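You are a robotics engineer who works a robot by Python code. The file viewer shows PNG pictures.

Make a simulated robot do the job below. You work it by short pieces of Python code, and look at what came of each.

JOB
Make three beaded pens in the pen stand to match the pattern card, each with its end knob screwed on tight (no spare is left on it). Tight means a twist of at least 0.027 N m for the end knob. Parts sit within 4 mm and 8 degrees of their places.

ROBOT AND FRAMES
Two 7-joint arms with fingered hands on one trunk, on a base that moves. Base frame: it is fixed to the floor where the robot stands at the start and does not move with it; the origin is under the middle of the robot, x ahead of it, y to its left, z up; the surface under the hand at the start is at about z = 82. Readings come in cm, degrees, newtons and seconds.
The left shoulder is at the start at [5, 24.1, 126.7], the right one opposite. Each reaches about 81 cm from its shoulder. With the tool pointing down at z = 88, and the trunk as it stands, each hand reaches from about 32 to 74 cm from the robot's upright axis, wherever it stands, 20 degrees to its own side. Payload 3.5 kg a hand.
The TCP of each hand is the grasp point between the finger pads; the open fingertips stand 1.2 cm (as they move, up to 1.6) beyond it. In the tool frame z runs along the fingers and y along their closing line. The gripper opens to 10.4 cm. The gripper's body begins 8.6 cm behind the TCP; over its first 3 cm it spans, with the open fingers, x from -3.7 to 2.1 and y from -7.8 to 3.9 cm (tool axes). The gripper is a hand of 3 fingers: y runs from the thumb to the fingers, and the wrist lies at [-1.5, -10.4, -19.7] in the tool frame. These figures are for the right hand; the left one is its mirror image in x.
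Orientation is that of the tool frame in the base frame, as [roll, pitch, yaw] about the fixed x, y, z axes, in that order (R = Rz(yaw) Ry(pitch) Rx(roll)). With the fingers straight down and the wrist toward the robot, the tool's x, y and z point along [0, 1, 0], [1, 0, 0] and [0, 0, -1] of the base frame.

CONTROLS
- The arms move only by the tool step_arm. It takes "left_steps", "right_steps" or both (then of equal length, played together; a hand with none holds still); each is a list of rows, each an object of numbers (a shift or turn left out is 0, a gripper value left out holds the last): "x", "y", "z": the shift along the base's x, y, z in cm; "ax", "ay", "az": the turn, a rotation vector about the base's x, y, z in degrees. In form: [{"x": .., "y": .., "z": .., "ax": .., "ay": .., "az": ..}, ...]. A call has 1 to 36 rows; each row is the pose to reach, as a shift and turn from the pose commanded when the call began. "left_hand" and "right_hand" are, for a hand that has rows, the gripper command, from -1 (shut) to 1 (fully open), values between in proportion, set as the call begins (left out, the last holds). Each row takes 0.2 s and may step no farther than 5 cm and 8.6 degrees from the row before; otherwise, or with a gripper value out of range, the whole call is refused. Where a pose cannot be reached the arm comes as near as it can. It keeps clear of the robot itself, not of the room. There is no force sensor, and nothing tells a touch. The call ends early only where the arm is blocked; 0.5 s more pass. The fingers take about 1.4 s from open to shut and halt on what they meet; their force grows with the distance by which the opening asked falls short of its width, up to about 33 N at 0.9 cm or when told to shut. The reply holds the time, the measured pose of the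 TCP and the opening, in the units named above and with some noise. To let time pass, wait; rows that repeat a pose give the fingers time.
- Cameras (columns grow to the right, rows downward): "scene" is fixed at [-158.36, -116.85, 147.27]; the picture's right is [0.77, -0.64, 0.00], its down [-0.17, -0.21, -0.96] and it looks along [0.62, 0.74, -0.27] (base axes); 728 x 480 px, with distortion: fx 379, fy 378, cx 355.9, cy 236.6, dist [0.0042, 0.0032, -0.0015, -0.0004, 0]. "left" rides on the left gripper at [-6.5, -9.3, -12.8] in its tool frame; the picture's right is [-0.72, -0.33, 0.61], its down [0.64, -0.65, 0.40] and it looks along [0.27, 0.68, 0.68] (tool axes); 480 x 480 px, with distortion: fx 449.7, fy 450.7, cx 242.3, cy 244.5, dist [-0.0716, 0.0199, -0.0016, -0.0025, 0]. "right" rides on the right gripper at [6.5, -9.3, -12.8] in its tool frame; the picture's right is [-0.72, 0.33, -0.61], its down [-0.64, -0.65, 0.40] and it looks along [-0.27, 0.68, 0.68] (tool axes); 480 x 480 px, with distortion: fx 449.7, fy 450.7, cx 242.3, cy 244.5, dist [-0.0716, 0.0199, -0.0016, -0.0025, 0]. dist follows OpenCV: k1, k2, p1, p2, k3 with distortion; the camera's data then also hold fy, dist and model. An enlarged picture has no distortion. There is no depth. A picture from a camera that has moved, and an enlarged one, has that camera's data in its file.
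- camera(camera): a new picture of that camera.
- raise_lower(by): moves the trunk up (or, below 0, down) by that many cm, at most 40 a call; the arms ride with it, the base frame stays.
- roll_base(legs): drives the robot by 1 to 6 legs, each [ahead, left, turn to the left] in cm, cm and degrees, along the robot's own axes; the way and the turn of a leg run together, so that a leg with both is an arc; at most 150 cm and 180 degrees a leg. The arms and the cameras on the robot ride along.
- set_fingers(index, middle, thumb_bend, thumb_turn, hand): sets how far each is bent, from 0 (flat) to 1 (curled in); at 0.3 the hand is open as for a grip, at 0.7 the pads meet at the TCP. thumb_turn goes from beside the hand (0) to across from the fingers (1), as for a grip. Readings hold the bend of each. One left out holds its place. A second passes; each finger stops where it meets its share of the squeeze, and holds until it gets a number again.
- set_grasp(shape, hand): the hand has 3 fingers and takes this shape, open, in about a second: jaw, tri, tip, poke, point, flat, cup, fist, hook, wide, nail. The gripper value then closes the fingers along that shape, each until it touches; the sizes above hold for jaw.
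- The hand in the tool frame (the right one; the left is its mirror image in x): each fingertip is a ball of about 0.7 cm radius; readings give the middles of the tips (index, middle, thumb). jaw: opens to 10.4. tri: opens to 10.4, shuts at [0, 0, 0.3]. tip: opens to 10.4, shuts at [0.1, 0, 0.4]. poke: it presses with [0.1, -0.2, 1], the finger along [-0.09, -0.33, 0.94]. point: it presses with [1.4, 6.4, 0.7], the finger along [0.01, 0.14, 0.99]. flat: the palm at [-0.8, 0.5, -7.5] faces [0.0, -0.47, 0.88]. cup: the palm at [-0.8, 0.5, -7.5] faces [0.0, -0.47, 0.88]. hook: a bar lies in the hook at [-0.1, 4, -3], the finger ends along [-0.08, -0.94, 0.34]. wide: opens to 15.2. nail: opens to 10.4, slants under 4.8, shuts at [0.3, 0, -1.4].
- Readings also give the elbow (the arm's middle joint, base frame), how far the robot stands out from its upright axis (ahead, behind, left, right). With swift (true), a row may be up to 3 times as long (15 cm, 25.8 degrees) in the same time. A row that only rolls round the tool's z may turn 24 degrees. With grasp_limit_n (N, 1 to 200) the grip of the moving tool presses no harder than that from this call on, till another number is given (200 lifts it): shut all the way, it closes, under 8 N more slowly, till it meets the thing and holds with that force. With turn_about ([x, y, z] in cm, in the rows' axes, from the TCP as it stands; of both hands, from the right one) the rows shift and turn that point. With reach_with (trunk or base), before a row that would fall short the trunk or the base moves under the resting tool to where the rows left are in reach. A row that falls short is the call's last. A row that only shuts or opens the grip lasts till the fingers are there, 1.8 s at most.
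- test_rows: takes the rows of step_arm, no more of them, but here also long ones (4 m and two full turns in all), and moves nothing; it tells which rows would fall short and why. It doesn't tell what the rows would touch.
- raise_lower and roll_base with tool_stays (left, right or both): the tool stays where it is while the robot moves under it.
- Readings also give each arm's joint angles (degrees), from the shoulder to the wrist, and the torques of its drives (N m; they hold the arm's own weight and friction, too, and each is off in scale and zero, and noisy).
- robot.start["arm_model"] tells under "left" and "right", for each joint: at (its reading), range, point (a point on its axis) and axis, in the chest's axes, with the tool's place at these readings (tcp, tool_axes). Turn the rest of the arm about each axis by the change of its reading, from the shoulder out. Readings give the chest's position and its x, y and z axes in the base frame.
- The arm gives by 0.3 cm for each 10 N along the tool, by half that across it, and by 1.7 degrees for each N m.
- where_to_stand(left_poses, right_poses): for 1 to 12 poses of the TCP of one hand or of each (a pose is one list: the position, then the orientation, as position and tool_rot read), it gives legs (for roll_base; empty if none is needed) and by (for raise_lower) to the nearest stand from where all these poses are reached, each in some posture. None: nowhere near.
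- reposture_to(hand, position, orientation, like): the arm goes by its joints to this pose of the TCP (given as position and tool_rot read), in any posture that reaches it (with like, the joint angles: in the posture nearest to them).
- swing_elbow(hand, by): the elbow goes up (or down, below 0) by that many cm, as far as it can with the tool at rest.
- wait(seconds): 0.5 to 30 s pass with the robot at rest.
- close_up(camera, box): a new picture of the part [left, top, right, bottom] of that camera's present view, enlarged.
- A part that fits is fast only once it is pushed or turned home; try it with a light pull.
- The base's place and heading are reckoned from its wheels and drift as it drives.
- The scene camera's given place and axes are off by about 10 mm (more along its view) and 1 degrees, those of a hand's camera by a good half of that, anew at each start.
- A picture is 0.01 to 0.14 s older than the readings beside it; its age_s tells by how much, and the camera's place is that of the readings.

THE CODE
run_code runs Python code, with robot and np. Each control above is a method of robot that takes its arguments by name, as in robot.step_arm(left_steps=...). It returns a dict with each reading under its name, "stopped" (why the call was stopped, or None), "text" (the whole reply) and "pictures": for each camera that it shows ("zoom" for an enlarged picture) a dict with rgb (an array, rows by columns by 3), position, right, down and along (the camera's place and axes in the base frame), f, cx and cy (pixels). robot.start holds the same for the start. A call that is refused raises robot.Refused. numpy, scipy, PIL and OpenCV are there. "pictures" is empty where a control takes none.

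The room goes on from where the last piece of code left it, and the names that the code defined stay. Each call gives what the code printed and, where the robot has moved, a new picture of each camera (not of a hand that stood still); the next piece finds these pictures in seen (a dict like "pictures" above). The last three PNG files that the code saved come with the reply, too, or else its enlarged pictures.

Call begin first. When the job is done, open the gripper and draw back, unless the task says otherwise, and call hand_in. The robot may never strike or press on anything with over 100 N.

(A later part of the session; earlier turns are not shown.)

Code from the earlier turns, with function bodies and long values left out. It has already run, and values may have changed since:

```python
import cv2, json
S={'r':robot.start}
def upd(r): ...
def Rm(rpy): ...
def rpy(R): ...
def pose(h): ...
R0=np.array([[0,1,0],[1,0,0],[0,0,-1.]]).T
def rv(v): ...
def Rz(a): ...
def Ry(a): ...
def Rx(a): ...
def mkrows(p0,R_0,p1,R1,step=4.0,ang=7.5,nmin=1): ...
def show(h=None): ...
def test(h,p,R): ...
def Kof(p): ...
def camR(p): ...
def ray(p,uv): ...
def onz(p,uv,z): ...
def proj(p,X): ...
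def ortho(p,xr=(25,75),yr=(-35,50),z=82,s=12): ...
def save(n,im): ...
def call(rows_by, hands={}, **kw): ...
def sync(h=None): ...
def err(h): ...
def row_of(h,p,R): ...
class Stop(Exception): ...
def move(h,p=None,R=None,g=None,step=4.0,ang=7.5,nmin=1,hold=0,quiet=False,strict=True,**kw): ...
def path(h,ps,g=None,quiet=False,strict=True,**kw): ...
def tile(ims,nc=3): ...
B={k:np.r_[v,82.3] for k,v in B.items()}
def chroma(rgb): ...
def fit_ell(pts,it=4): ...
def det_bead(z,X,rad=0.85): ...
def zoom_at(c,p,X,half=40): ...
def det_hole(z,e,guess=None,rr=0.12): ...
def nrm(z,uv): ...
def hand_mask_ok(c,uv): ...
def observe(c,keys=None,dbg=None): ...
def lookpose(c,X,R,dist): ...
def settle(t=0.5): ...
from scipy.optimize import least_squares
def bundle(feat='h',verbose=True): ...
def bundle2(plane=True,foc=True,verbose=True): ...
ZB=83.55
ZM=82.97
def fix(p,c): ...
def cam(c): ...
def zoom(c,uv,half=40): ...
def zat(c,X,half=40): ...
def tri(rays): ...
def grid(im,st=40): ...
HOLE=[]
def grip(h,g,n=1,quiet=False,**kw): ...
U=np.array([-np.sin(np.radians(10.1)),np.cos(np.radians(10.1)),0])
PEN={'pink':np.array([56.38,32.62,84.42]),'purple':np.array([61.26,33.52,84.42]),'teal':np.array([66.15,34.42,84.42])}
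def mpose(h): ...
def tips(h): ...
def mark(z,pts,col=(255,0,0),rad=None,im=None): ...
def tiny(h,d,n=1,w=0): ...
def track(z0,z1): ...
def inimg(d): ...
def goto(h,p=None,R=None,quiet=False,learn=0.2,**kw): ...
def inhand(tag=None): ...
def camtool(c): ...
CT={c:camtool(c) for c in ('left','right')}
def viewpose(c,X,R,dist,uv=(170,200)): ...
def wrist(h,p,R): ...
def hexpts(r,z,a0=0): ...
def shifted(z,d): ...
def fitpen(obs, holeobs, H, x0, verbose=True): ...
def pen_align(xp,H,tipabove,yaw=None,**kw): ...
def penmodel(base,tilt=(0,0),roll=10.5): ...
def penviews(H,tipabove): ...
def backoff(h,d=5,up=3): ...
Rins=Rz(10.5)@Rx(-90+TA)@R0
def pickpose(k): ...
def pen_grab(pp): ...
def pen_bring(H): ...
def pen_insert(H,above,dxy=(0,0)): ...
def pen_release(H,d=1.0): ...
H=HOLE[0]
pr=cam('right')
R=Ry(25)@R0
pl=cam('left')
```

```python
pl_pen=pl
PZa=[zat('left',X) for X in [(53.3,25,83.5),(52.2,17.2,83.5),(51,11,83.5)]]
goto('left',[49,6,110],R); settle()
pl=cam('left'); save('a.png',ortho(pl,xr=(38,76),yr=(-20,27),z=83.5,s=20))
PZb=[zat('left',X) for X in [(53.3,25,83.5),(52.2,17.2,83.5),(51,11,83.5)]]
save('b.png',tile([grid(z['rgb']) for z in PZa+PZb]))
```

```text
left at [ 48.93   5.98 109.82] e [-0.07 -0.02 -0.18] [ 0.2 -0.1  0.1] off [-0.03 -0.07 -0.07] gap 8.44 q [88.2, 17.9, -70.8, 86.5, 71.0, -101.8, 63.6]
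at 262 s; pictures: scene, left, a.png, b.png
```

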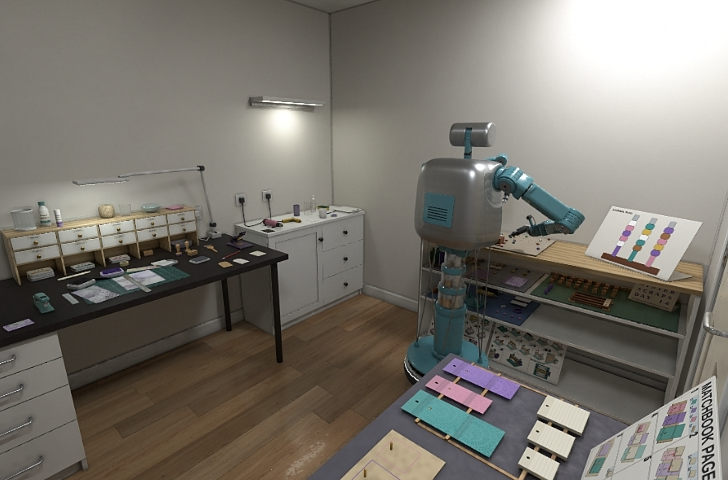

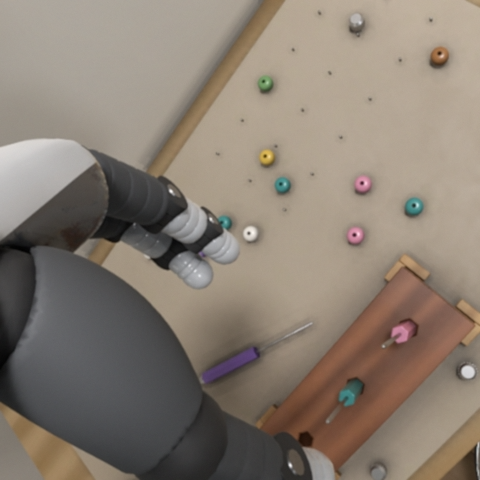

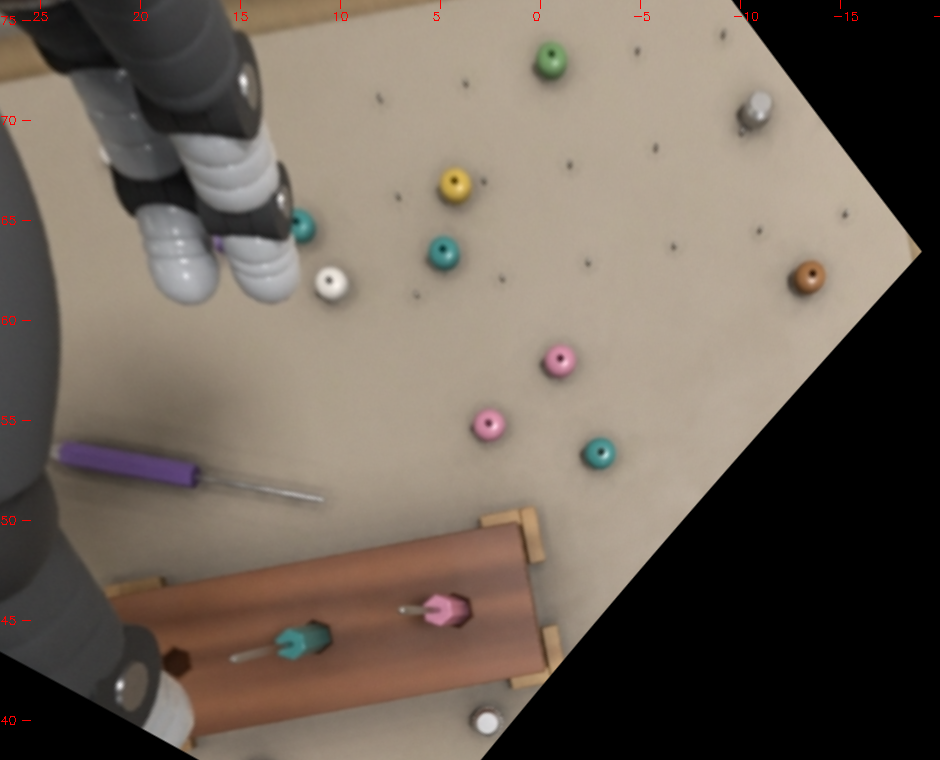

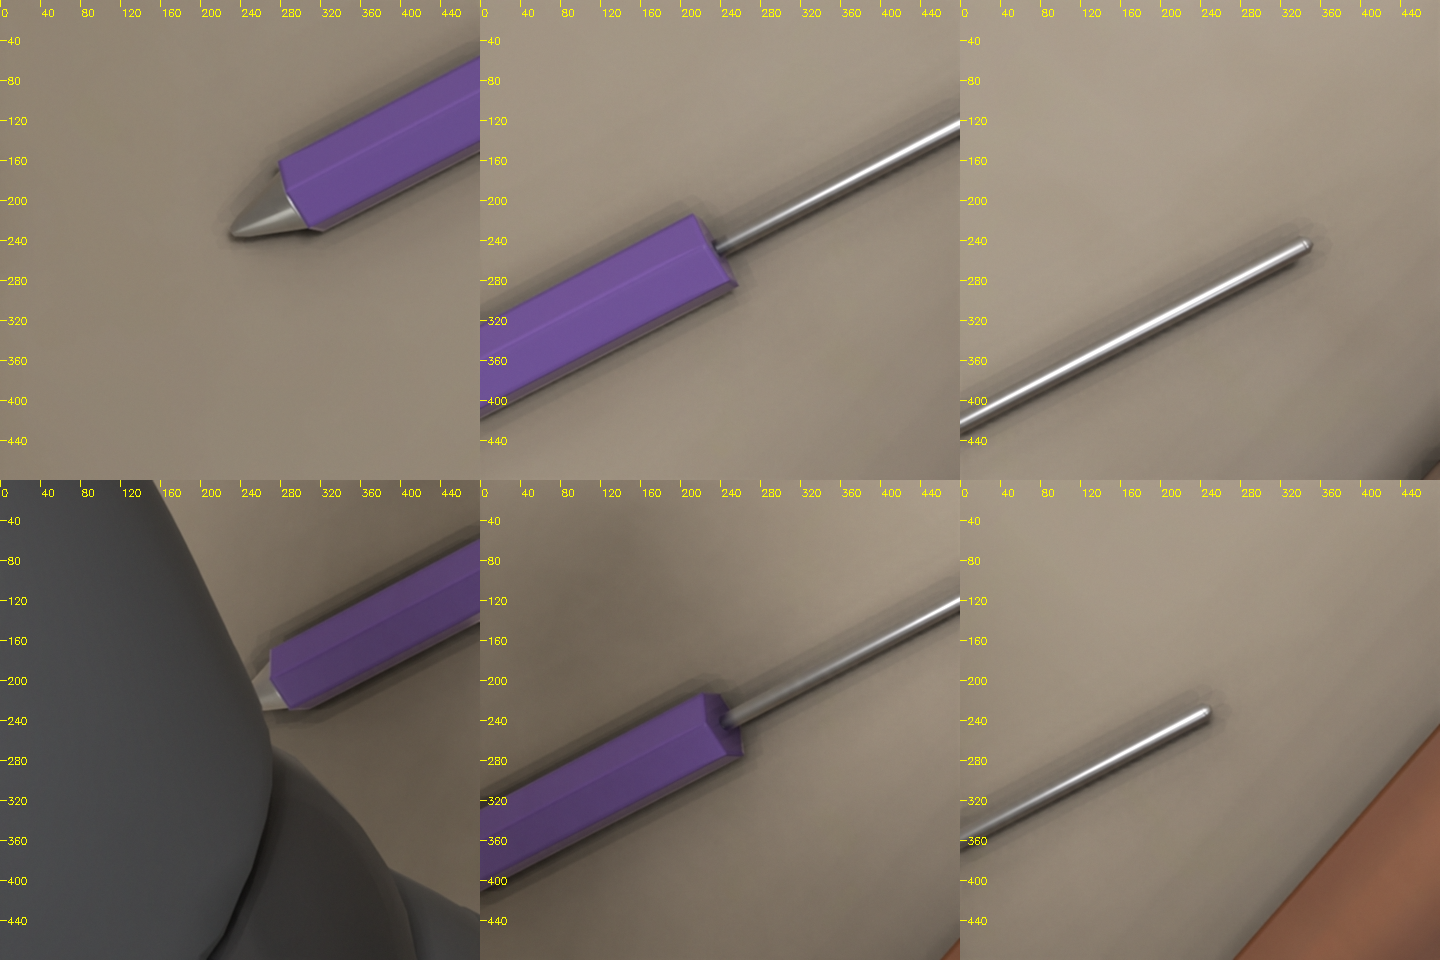

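```python
B['t3']=np.r_[53.4,-3,ZB]
goto('left',[55,24,106],Ry(10)@R0,quiet=True)
goto('left',[56,27,90],R0); settle()
Rw2=Rz(20)@Rx(80)@R0
goto('right',[38,-9,98],Rw2); settle()
pr=cam('right')
p,R=pose('left')
z=zoom('right',proj(pr,p+R@[0,-5,-11])[0],170)
im=mark(z,[p,p+R@CT['left'][0],wrist('left',p,R)],rad=2)
save('a.png',cv2.resize(im,(960,960)))
```

```text
left at [56.01 27.03 90.03] e [0.01 0.03 0.03] [-0.1  0.2 -0.2] off [-0.03 -0.02 -0.06] gap 8.44 q [61.5, 49.1, -74.5, 92.9, 38.9, -55.6, 53.8]
right at [37.96 -8.97 97.94] e [-0.04  0.03 -0.06] [-0.24 -0.49 -0.27] off [-0.15  0.27  0.04] gap 1.4 q [21.6, 51.9, -47.2, 103.6, 141.5, -32.1, -16.1]
at 267 s; pictures: scene, right, left, a.png
```

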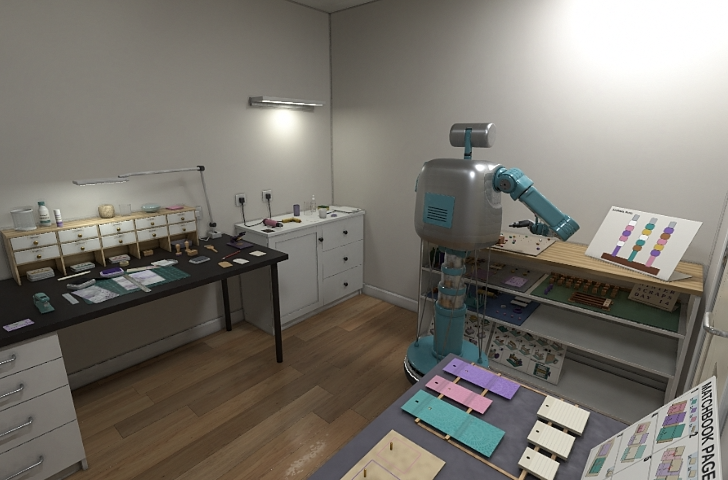

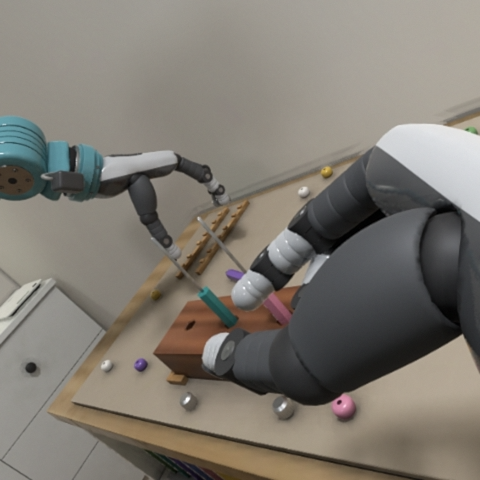

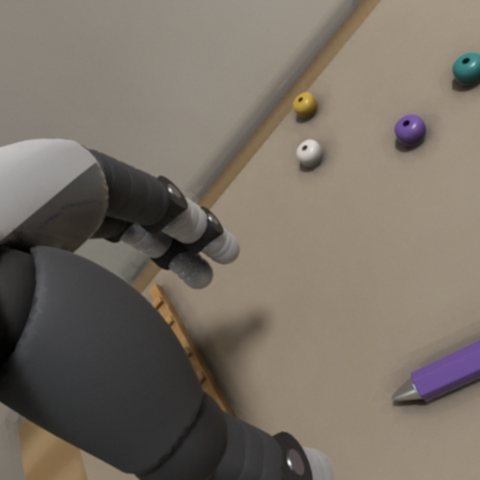

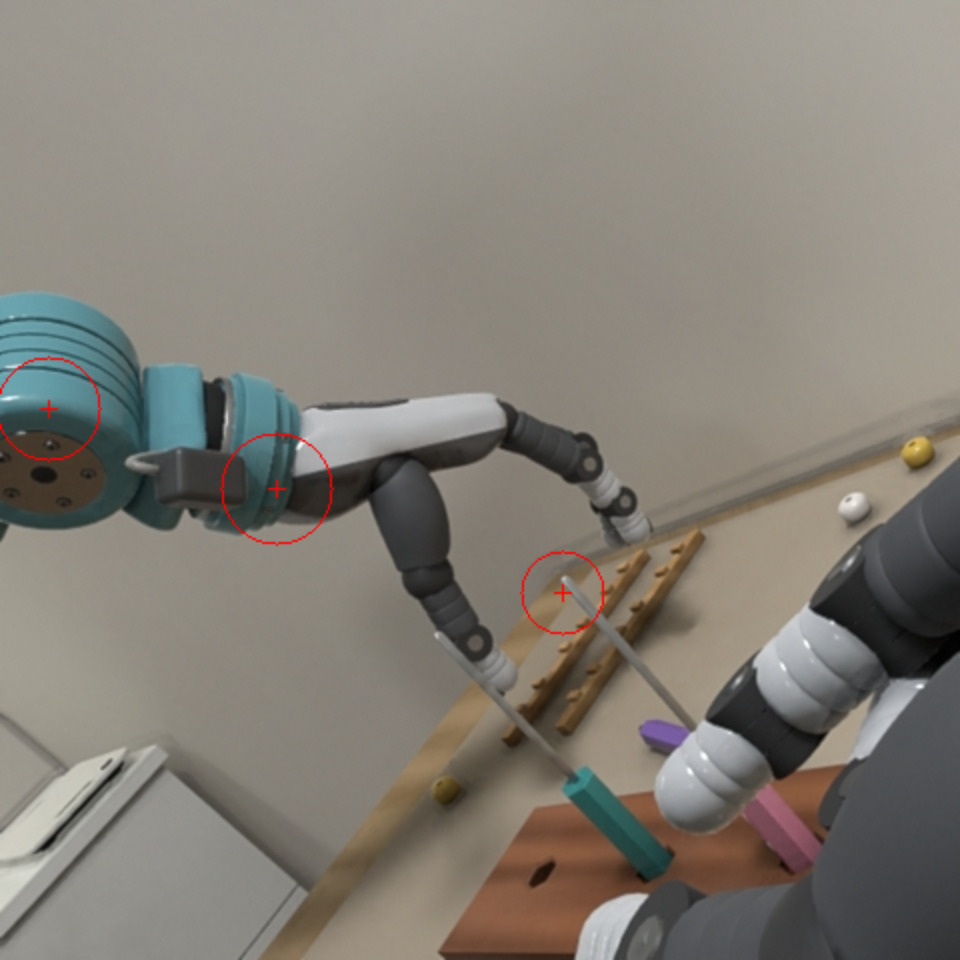

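```python
SPH=[((7.2,-11.07,-14.6),2.4),((4.5,-9.5,-15.5),1.8),((-1.5,-10.4,-19.7),5.5),((-1.5,-6.3,-14.2),3.8),((-1.5,-8.2,-16.8),4.0),((-0.7,-2.5,-11),3.0),((-0.3,0.5,-8.5),2.8),((0.8,-3.5,-7),1.9),((0.3,-3.5,-3.5),1.3),((0.2,3.3,-5),1.6),((0,2.6,-2),1.1),((0,-2.6,-1.2),1.0)]
def clear(h,p,R,skip=()):
    out={}
    m=np.array([1 if h=='right' else -1,1,1])
    Rs=Rz(10.4); c=HOLE[1].copy()
    for i,(s,r) in enumerate(SPH):
        X=np.array(p)+R@(np.array(s)*m)
        for j,Hh in enumerate(HOLE):
            if j in skip: continue
            d=np.linalg.norm(X-np.r_[Hh[:2],np.clip(X[2],87,99)])-r-0.8
            if d<out.get('rod',(99,))[0]: out['rod']=(round(d,1),i,j)
        q=np.abs(Rs.T@(X-np.r_[c[:2],85]))-[3.5,10,2.2]; d=np.linalg.norm(np.maximum(q,0))+min(q.max(),0)-r
        if d<out.get('stand',(99,))[0]: out['stand']=(round(d,1),i)
        d=(Rs.T@(np.array([74.0,31,0])-X))[0]-r
        if d<out.get('wall',(99,))[0]: out['wall']=(round(d,1),i)
        d=X[2]-r-ZM
        if i<8 and d<out.get('mat',(99,))[0]: out['mat']=(round(d,1),i)
    return {k:tuple(float(a) for a in v) for k,v in out.items()}
print(tri([ray(PZa[1],(238,250)),ray(PZb[1],(246,242))]),tri([ray(PZa[2],(352,243)),ray(PZb[2],(250,230))]))
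goto('left',[53,21.5,91],Rz(-9)@R0,step=2); settle()
print(clear('left',*pose('left')),clear('left',[52.6,19.8,84],Rz(-9)@R0))
PZc=[zat('left',X) for X in [(53.3,24.3,83.5),(52.2,17.2,83.5)]]
save('b.png',tile([grid(z['rgb']) for z in PZc],2))
```

```text
(array([52.12, 17.37, 83.06]), [0.05, 0.05]) (array([50.93, 10.88, 83.24]), [0.053, 0.053])
left at [52.97 21.6  90.95] e [-0.03  0.1  -0.05] [ 0.08 -0.11  0.2 ] off [-0.04  0.   -0.07] gap 8.44 q [62.3, 48.2, -77.0, 101.5, 37.4, -57.7, 53.8]
{'rod': (3.8, 0.0, 0.0), 'stand': (5.7, 11.0), 'wall': (17.7, 9.0), 'mat': (13.1, 7.0)} {'rod': (-1.7, 1.0, 0.0), 'stand': (1.6, 8.0), 'wall': (18.4, 9.0), 'mat': (6.1, 7.0)}
at 269 s; pictures: scene, left, b.png
```

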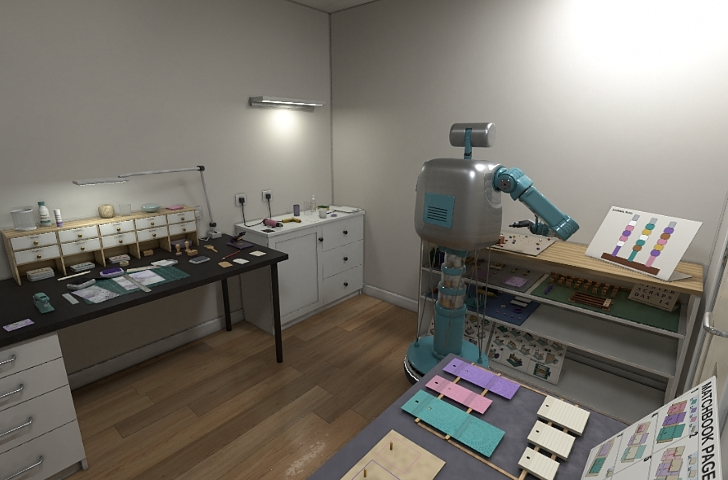

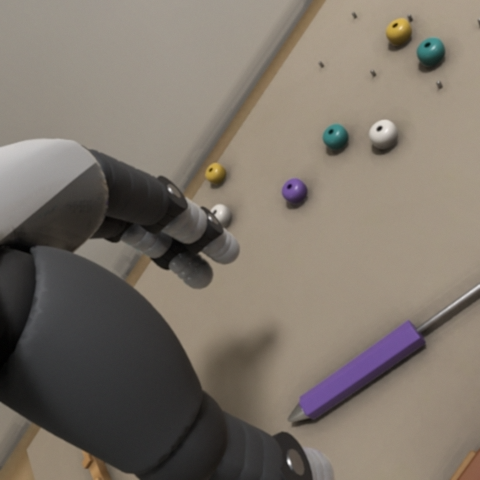

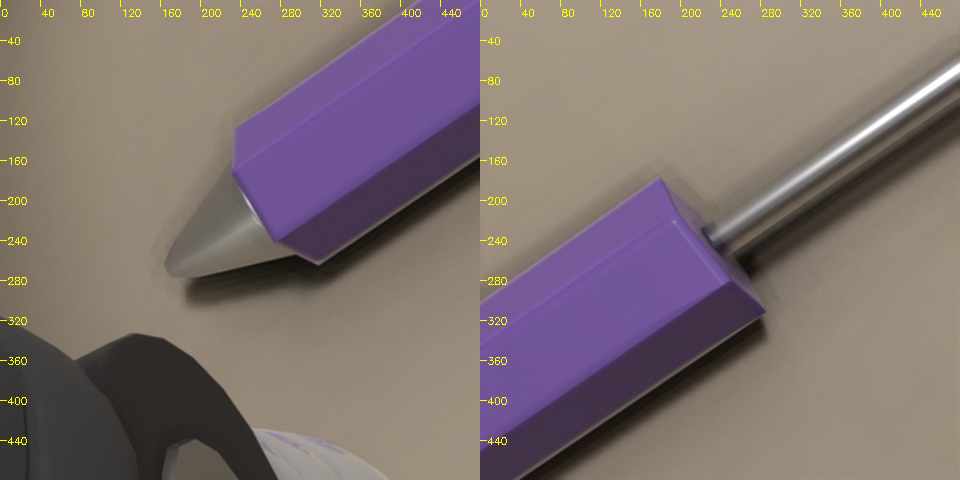

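```python
def fitlying(groups,base0,yaw0):
    def model(x):
        R=Rz(x[3])@Rx(90+x[4])@Rz(x[5]); o=x[:3]   # pen z -> -y
        return {'top':o+hexpts(0.632,0)@R.T,'bot':o+hexpts(0.632,-6.6)@R.T,'end':(o+R@[0,0,6.5])[None],'tip':(o+R@[0,0,-7.84])[None],'base':o[None]}
    def res(x):
        M=model(x); out=[]
        for gi,g in enumerate(groups):
            for z,k,uv in g:
                P=proj(shifted(z,x[6+3*gi:9+3*gi]),M[k]); out+=list((P[np.argmin(np.linalg.norm(P-uv,axis=1))]-uv)/3)
        return np.r_[out,x[6:]/0.08]
    ss=[least_squares(res,np.r_[base0,yaw0,0,a,np.zeros(3*len(groups))],loss='soft_l1') for a in (0,15,30,45)]
    s=min(ss,key=lambda s:s.cost); print(s.cost,s.x); return s.x,model(s.x)
G=[[(PZc[1],'top',v) for v in [(181,178),(194,219),(247,282),(286,312)]]+[(PZc[0],'bot',v) for v in [(237,127),(232,172),(274,240),(319,265)]]+[(PZc[0],'tip',(168,270))],
   [(PZa[0],'bot',v) for v in [(279,161),(287,195),(308,227),(323,232)]]+[(PZa[0],'tip',(230,235)),(PZa[1],'top',(213,214)),(PZa[2],'end',(352,243))],
   [(PZb[1],'top',v) for v in [(224,193),(226,222),(246,251),(263,256),(241,196)]]+[(PZb[2],'end',(250,230))]]
xl,M=fitlying(G,[52.2,17.3,83.5],-9); print(M['top'],M['tip'],M['end'])
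```

```text
26.050658397479364 [ 52.08  17.27  83.59 -10.29  -0.02  18.41  -0.06  -0.     0.02   0.04  -0.06  -0.04   0.01   0.07   0.01]
[[52.67 17.17 83.79]
 [52.2  17.25 84.21]
 [51.61 17.36 84.01]
 [51.49 17.38 83.4 ]
 [51.95 17.29 82.98]
 [52.54 17.19 83.18]] [[53.48 24.99 83.59]] [[50.91 10.88 83.6 ]]
at 269 s; pictures: none, as the robot has not moved
```

```python
Um=np.array([np.sin(np.radians(10.29)),np.cos(np.radians(10.29)),0]); basem=xl[:3].copy()
Rm_=Rz(-10.29)@R0
pm=basem+Um*2.6; pm[2]=84.05
grip('left',-0.45)
print(clear('left',pm,Rm_,skip=(0,)))
goto('left',pm+[0,0,2],Rm_,step=1.5,quiet=True); goto('left',pm+[0,0,0.6],step=0.5); goto('left',pm,step=0.2); settle()
z0=zat('left',pose('left')[0],110); print(tips('left'))
grip('left',-1,n=3,grasp_limit_n=7); settle(0.6)
z1=zat('left',pose('left')[0],110)
goto('left',pm+[0,0,2],step=0.4); settle()
z2=zat('left',pose('left')[0],110); print(S['r']['left_fingertips'])
save('a.png',tile([z0['rgb'],z1['rgb'],z2['rgb']]))
```

```text
left -0.45 gap 3.04 [[-0.58, 2.16, 0.47], [1.09, 2.22, 0.43], [0.05, -2.13, 0.29]] [0.59, 0.59, 0.59, 1.0]
{'rod': (2.8, 0.0, 1.0), 'stand': (1.5, 8.0), 'wall': (18.5, 9.0), 'mat': (6.2, 7.0)}
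left at [52.49 19.81 84.54] e [-0.05 -0.02 -0.11] [-0.1   0.02  0.19] off [-0.03  0.   -0.14] gap 3.01 q [55.8, 43.1, -78.4, 94.5, 29.9, -51.7, 55.7]
left at [52.7  19.67 84.02] e [ 0.16 -0.16 -0.03] [-0.1   0.02  0.19] off [-0.   -0.03 -0.14] gap 3.01 q [55.4, 42.7, -78.4, 93.3, 29.7, -50.9, 55.5]
[[54.73 18.74 83.55]
 [55.08 20.37 83.59]
 [50.61 20.11 83.73]]
left -1 gap 0.57 [[-0.66, 0.96, 0.34], [1.11, 0.95, 0.41], [-0.02, -1.23, 0.26]] [0.68, 0.67, 0.68, 1.0]
left at [52.62 19.89 86.12] e [0.08 0.06 0.07] [-0.04 -0.2  -0.31] off [ 0.01 -0.02 -0.13] gap 0.57 q [58.2, 44.4, -79.3, 96.5, 31.9, -52.7, 55.4]
[[-0.63, 0.91, 0.31], [1.11, 0.95, 0.41], [-0.02, -1.23, 0.26]]
at 279 s; pictures: scene, left, a.png
```

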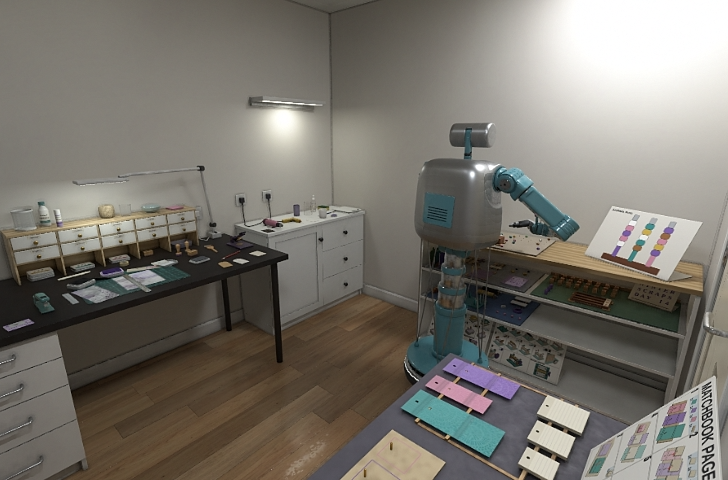

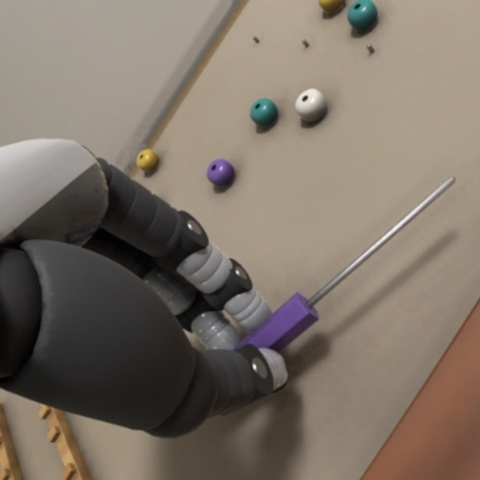

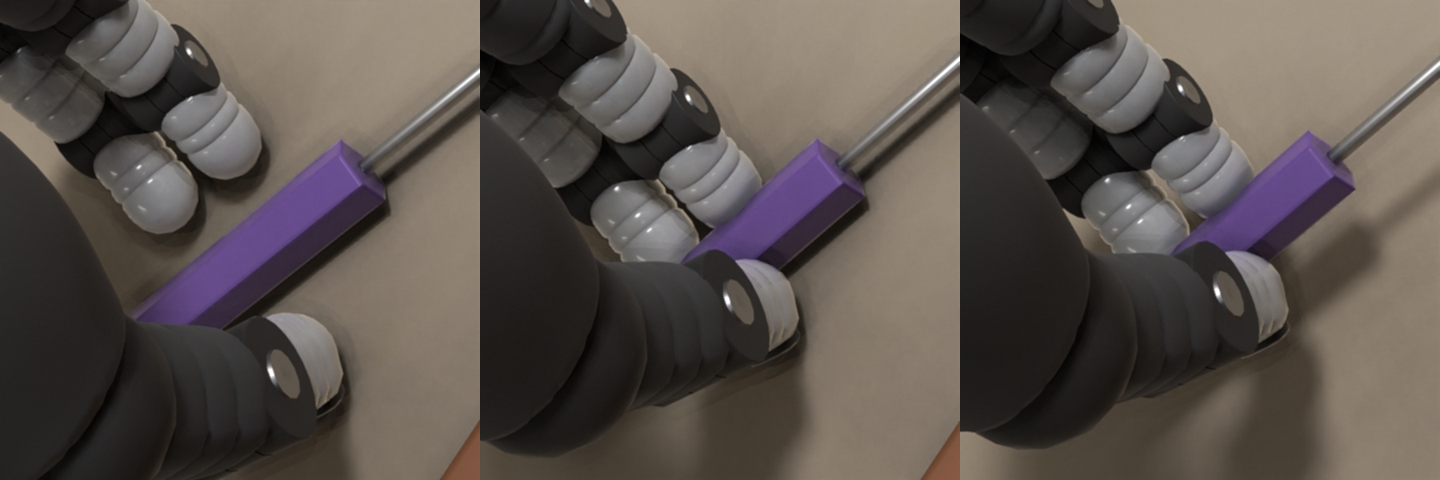

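```python
Rr=Rz(10.1)@R0
pr_=PEN['pink']+U*2.6+Rr@[0,0.12,0]; pr_[2]=86.2
goto('left',pr_,Rr,step=0.8,ang=2); settle()
z1=zat('left',pose('left')[0],110)
im=mark(z1,[PEN['pink'],PEN['pink']+[0,0,1.32]],(0,255,0))
p=cam('left')
print(S['r']['left_fingertips'])
save('a.png',cv2.resize(im,(960,960)))
print(proj(p,PEN['pink']+[0,0,1.32]-U*6.5))
```

```text
left at [55.94 35.21 86.13] e [-0.1   0.01 -0.07] [-0.12  0.08 -0.5 ] off [-0.01 -0.01 -0.14] gap 0.56 q [57.6, 53.1, -74.8, 84.7, 37.4, -48.4, 57.8]
[[-0.63, 0.91, 0.31], [1.11, 0.95, 0.41], [-0.02, -1.23, 0.26]]
[[454.71 181.78]]
at 283 s; pictures: scene, left, a.png
```

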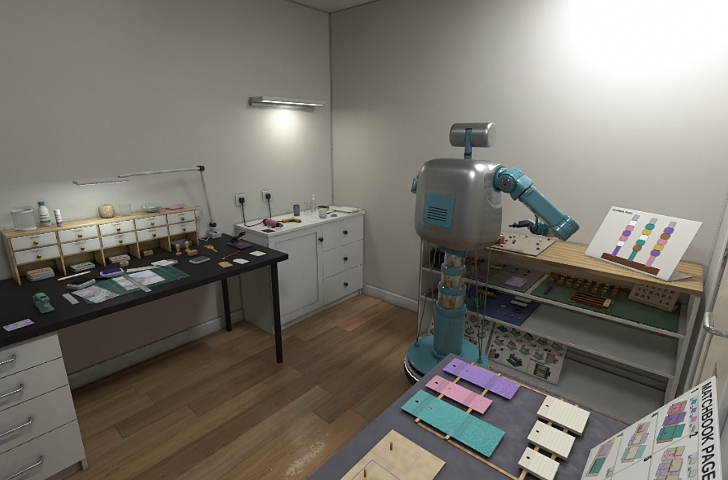

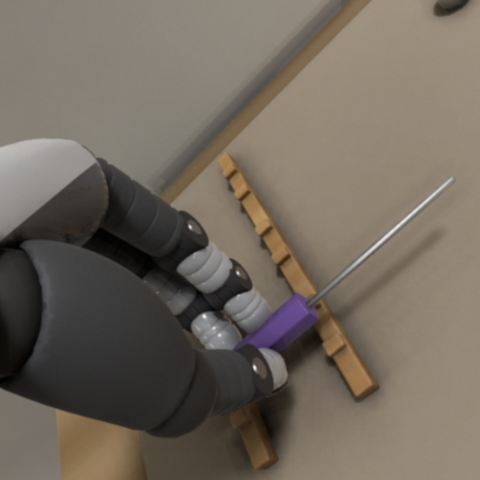

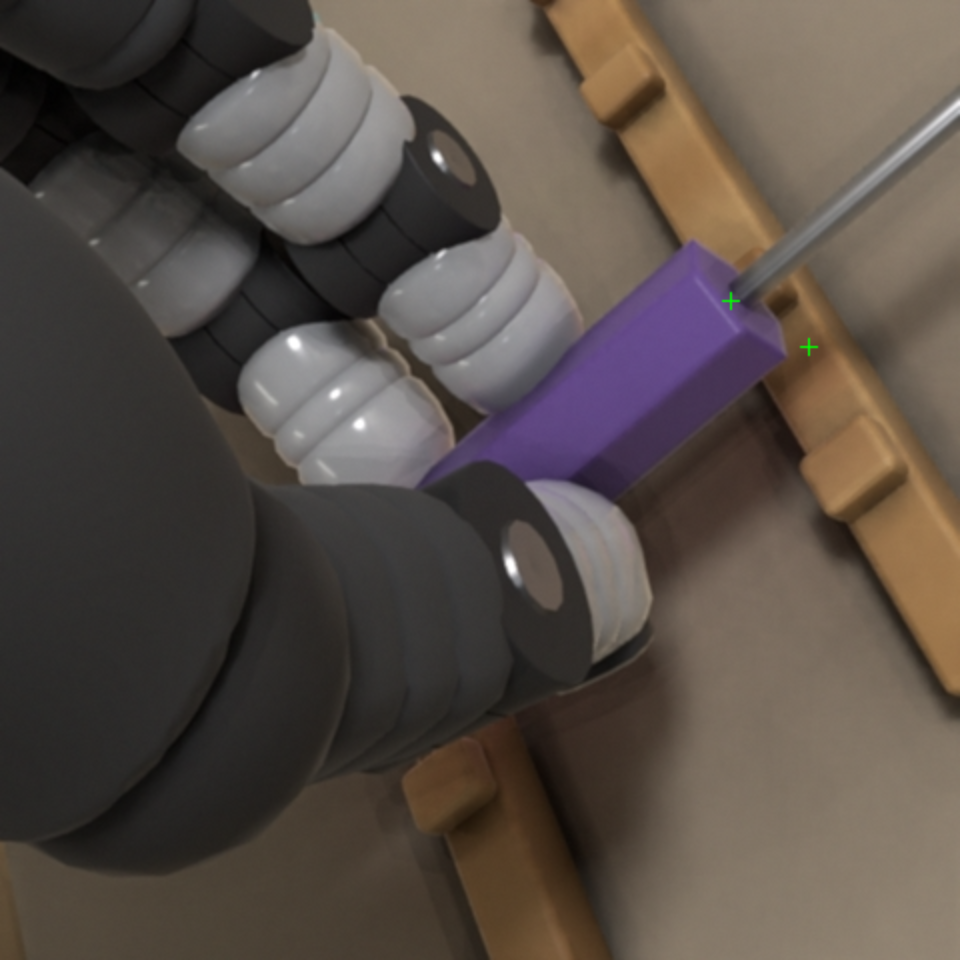

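```python
goto('left',np.r_[pr_[:2],84.95],step=0.25); grip('left',-0.4); settle()
z0=zat('left',pose('left')[0],110)
TA=13
Rpick=Rz(10.1)@Rx(TA)@R0; Rins=Rz(10.5)@Rx(-90+TA)@R0
pp=pickpose('pink'); pp[2]=84.6
goto('left',pp+[0,0,0.8],Rpick,step=0.5,ang=3); goto('left',pp,step=0.3); settle()
z1=zat('left',pose('left')[0],110); print(tips('left'))
im=mark(z1,[PEN['pink'],PEN['pink']+[0,0,0.63]],(0,255,0))
save('a.png',cv2.resize(np.hstack([z0['rgb'],im]),(1440,720)))
```

```text
left at [56.16 35.16 84.93] e [ 0.12 -0.04 -0.02] [-0.21  0.06  0.1 ] off [ 0.02 -0.02 -0.15] gap 0.56 q [56.6, 51.8, -74.8, 82.8, 36.1, -47.4, 58.6]
left -0.4 gap 2.77 [[-0.56, 2.19, 0.4], [1.03, 2.31, 0.37], [0.02, -2.41, 0.37]] [0.58, 0.58, 0.6, 1.0]
left at [55.9  34.95 85.59] e [-0.06 -0.    0.19] [0.2  0.03 0.2 ] off [ 0.   -0.02 -0.11] gap 2.77 q [58.9, 47.0, -77.4, 84.3, 26.7, -61.7, 59.7]
left at [56.   34.91 84.6 ] e [ 0.04 -0.04  0.  ] [ 0.03 -0.19  0.05] off [ 0.01 -0.03 -0.11] gap 2.77 q [58.2, 46.2, -77.5, 82.7, 26.0, -60.5, 60.0]
[[58.23 34.86 84.08]
 [58.07 36.4  84.47]
 [53.6  34.59 84.23]]
at 290 s; pictures: scene, left, a.png
```

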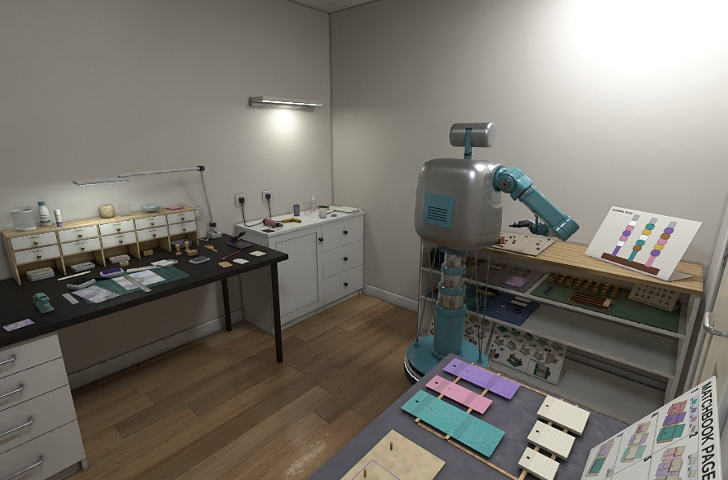

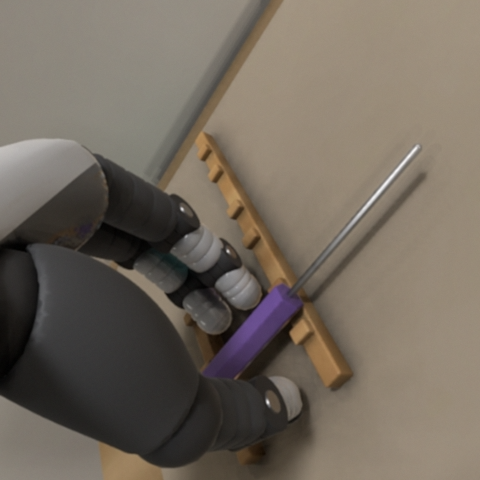

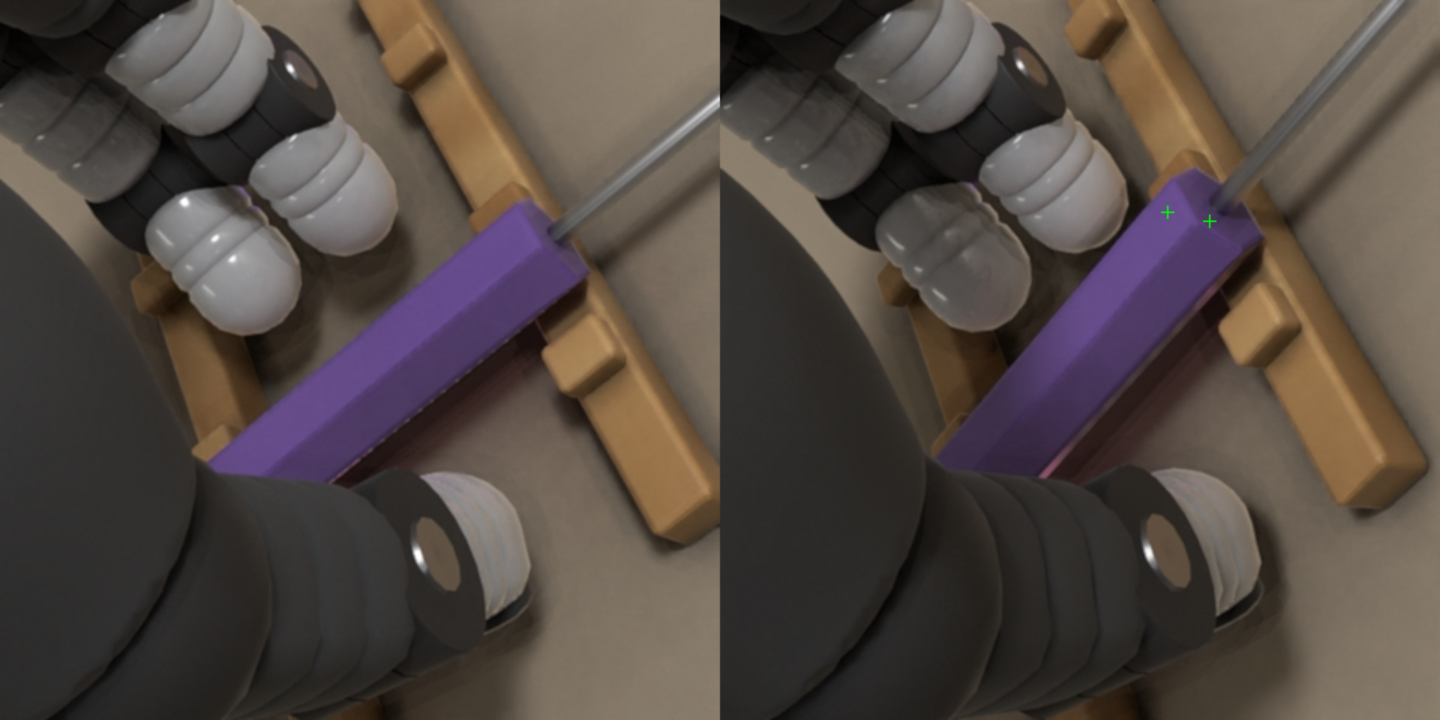

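```python
TA=10
Rpick=Rz(10.1)@Rx(TA)@R0; Rins=Rz(10.5)@Rx(-90+TA)@R0
pp=pickpose('pink'); pp[2]=84.56; pp+=Rpick@[0,0.08,0]
goto('left',pp+[0,0,0.8],Rpick,quiet=True)
pen_grab(pp)
```

```text
left at [56.21 35.02 84.44] e [ 0.17  0.02 -0.12] [-0.1  -0.02 -0.4 ] off [ 0.06 -0.03 -0.13] gap 2.77 q [57.3, 47.6, -76.3, 82.5, 28.1, -56.8, 59.2]
left -1 gap 0.0 [[-0.57, 0.73, 0.43], [1.12, 0.44, 0.41], [0.03, -0.45, 0.27]] [0.69, 0.71, 0.7, 1.0]
left at [55.99 34.95 88.37] e [-0.05 -0.05 -0.19] [-0.08 -0.12  0.18] off [ 0.05 -0.05 -0.16] gap 0.0 q [60.9, 50.4, -76.0, 88.3, 31.3, -61.9, 58.4]
[[-0.64, 0.76, 0.35], [1.08, 0.4, 0.43], [-0.05, -0.32, 0.29]]
at 297 s; pictures: scene, left, a.png
```

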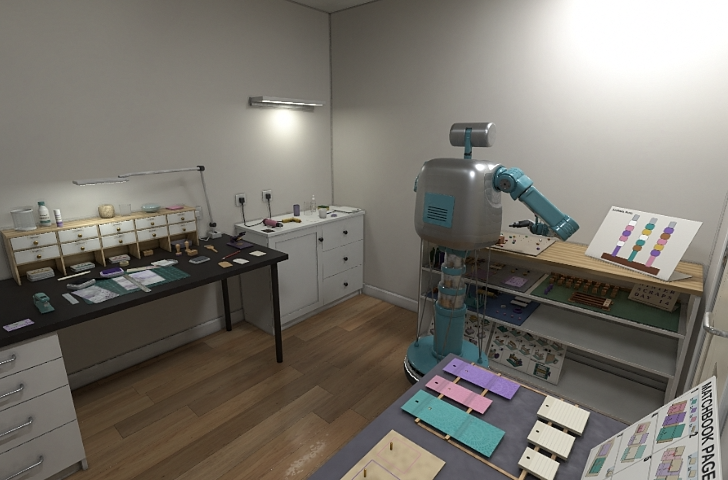

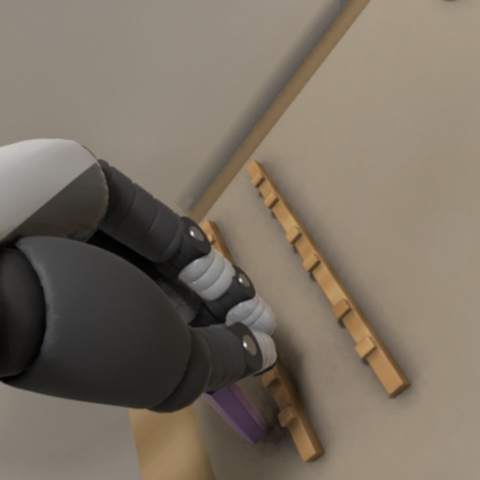

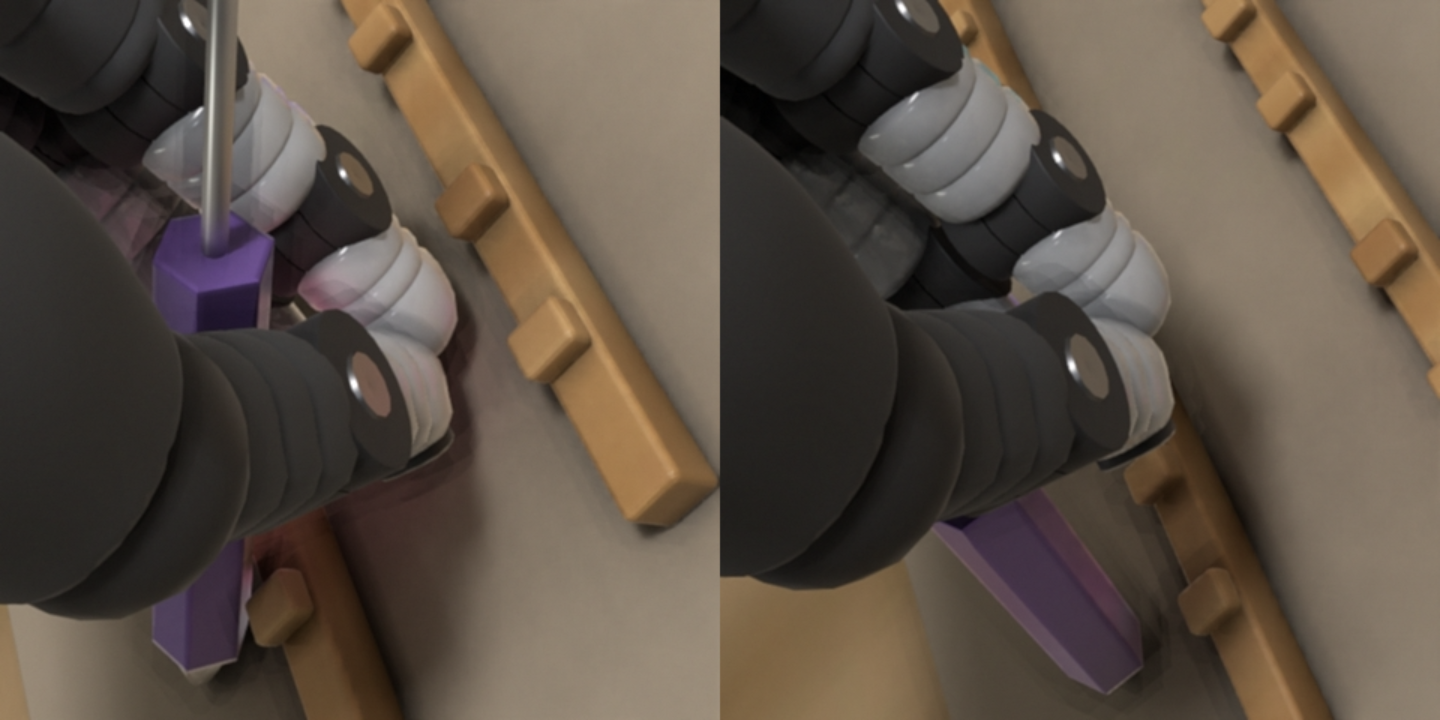

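```python
pr=cam('right'); p,R=pose('left')
z=zoom('right',proj(pr,p+[0,2,0])[0],60)
zl=zoom('left',(230,400),80)
save('a.png',cv2.resize(np.hstack([z['rgb'],zl['rgb']]),(1440,720)))
```

```text
at 297 s; pictures: a.png
```

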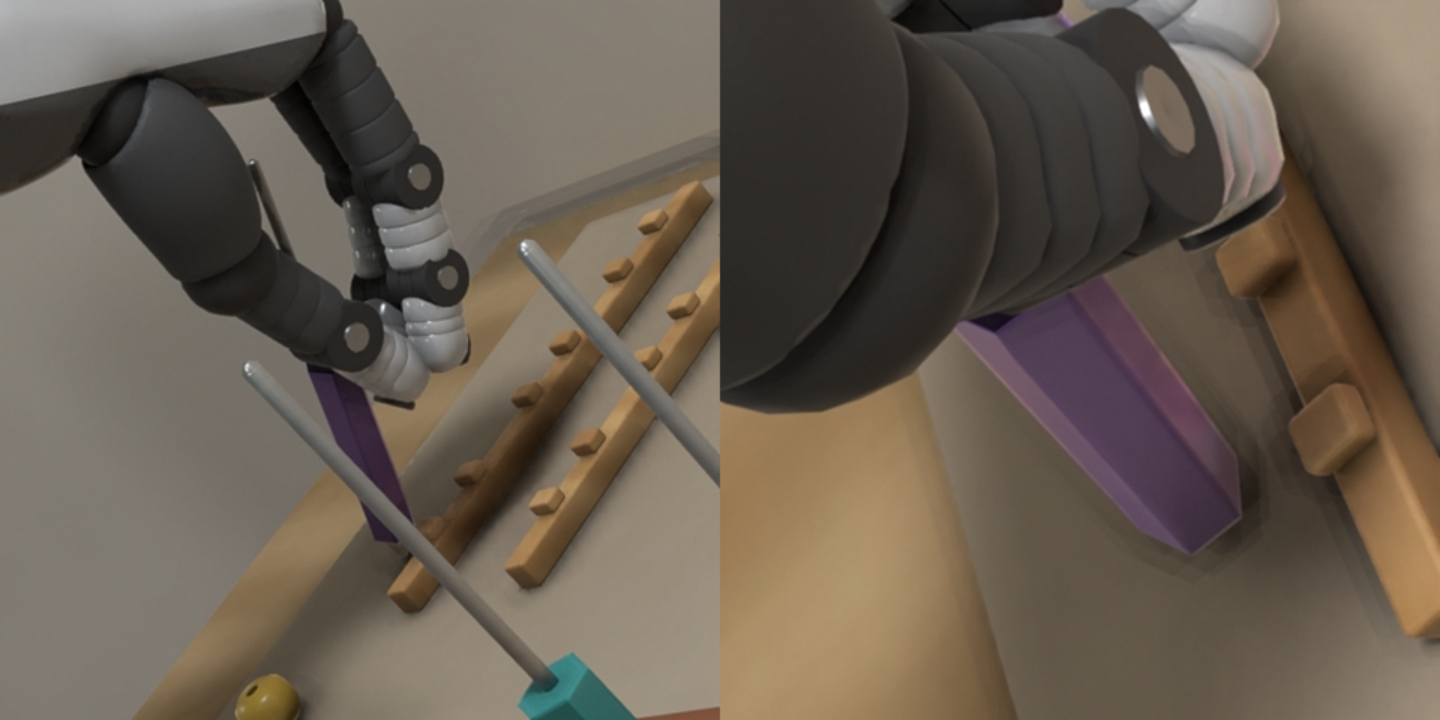

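```python
def fitfree(obs,tip0,d0):
    def model(x):
        d=np.array([x[2],x[3],1.]); d/=np.linalg.norm(d); ax=np.cross([0,0,1],d); R=rv(ax/np.linalg.norm(ax)*np.degrees(np.arccos(d[2])))@Rz(x[4]); t=np.r_[x[:2],ZM+0.05]; o=t+7.84*d
        return {'top':o+hexpts(0.632,0)@R.T,'bot':o+hexpts(0.632,-6.6)@R.T,'end':(o+6.5*d)[None],'tip':t[None],'base':o[None],'d':d[None]}
    def res(x):
        M=model(x); out=[]
        for z,k,uv in obs:
            P=proj(z,M[k]); out+=list((P[np.argmin(np.linalg.norm(P-uv,axis=1))]-uv)/3)
        return np.array(out)
    s=min([least_squares(res,np.r_[tip0,d0,a],loss='soft_l1') for a in (0,15,30,45)],key=lambda s:s.cost); M=model(s.x)
    print(s.cost,'tip',M['tip'],'base',M['base'],'end',M['end'],'d',M['d']); return M
M=fitfree([(zl,'bot',v) for v in [(347,307),(347,345),(315,369),(280,347)]]+[(z,'end',(168,107)),(z,'bot',(250,360)),(z,'bot',(264,361))],[55,39],[0.1,-0.3])
print(tips('left'),pose('left')[0])
```

```text
1.720530290961735 tip [[54.42 40.41 83.02]] base [[54.99 35.98 89.46]] end [[55.46 32.3  94.8 ]] d [[ 0.07 -0.57  0.82]]
[[56.84 34.52 87.92]
 [56.18 36.14 88.13]
 [55.68 34.89 88.08]] [55.99 34.95 88.37]
at 297 s; pictures: none, as the robot has not moved
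```

```python
ims=[]
def snap2():
    pr=cam('right'); a=zoom('right',proj(pr,[56,35,86])[0],60)['rgb']; b=cam('left')['rgb']; return [a,b]
goto('left',pp+[0,-0.3,2],step=0.25); ims+=snap2()
goto('left',pp+[0,-0.3,0.6],step=0.2); ims+=snap2()
save('a.png',tile(ims,2))
```

```text
left at [56.   34.79 86.57] e [-0.04  0.09  0.01] [-0.08 -0.12  0.18] off [ 0.04 -0.03 -0.16] gap 0.0 q [59.2, 48.8, -76.2, 85.9, 29.6, -60.1, 59.3]
left at [56.04 34.77 85.26] e [0.   0.07 0.1 ] [-0.08 -0.12  0.18] off [ 0.04 -0.02 -0.14] gap 0.0 q [58.0, 47.7, -76.4, 83.8, 28.3, -58.5, 59.9]
at 301 s; pictures: scene, left, a.png
```

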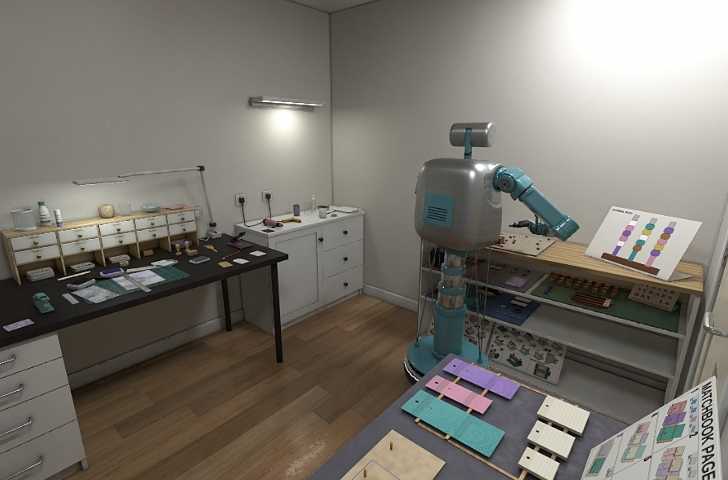

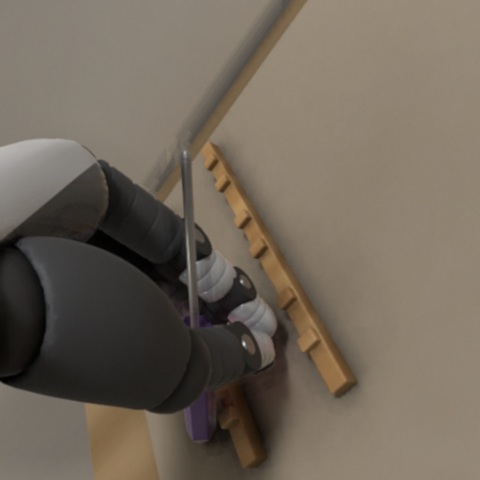

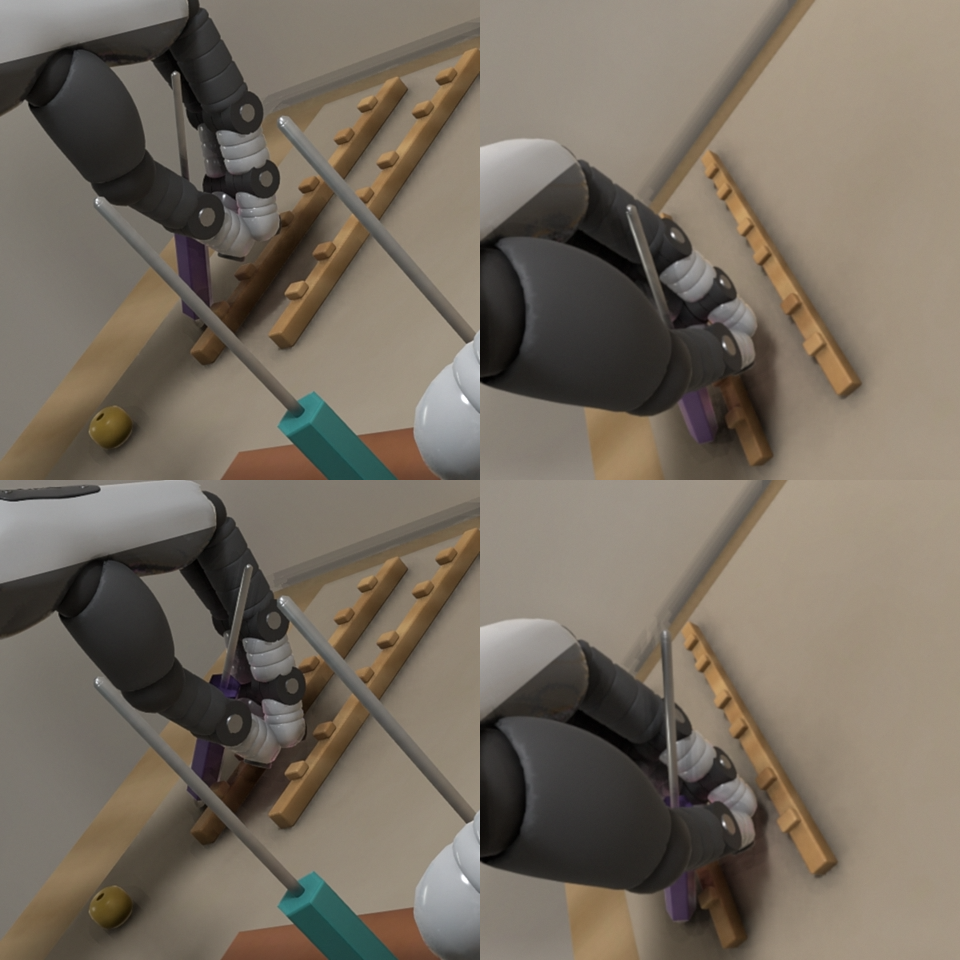

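```python
ims=[]
for g in (-0.88,-0.76,-0.64,-0.45):
    grip('left',g); settle(); ims.append(cam('left')['rgb'])
save('a.png',tile(ims,2))
```

```text
left -0.88 gap 0.73 [[-0.57, 1.02, 0.38], [1.13, 1.0, 0.33], [-0.04, -1.09, 0.34]] [0.68, 0.68, 0.67, 1.0]
left -0.76 gap 1.31 [[-0.61, 1.32, 0.41], [1.13, 1.31, 0.43], [0.02, -1.37, 0.25]] [0.65, 0.65, 0.65, 1.0]
left -0.64 gap 1.93 [[-0.56, 1.64, 0.38], [1.02, 1.61, 0.43], [-0.03, -1.69, 0.24]] [0.63, 0.63, 0.62, 1.0]
left -0.45 gap 2.88 [[-0.59, 2.07, 0.33], [1.16, 2.1, 0.38], [0.06, -2.18, 0.2]] [0.59, 0.59, 0.58, 1.0]
at 305 s; pictures: scene, left, a.png
```

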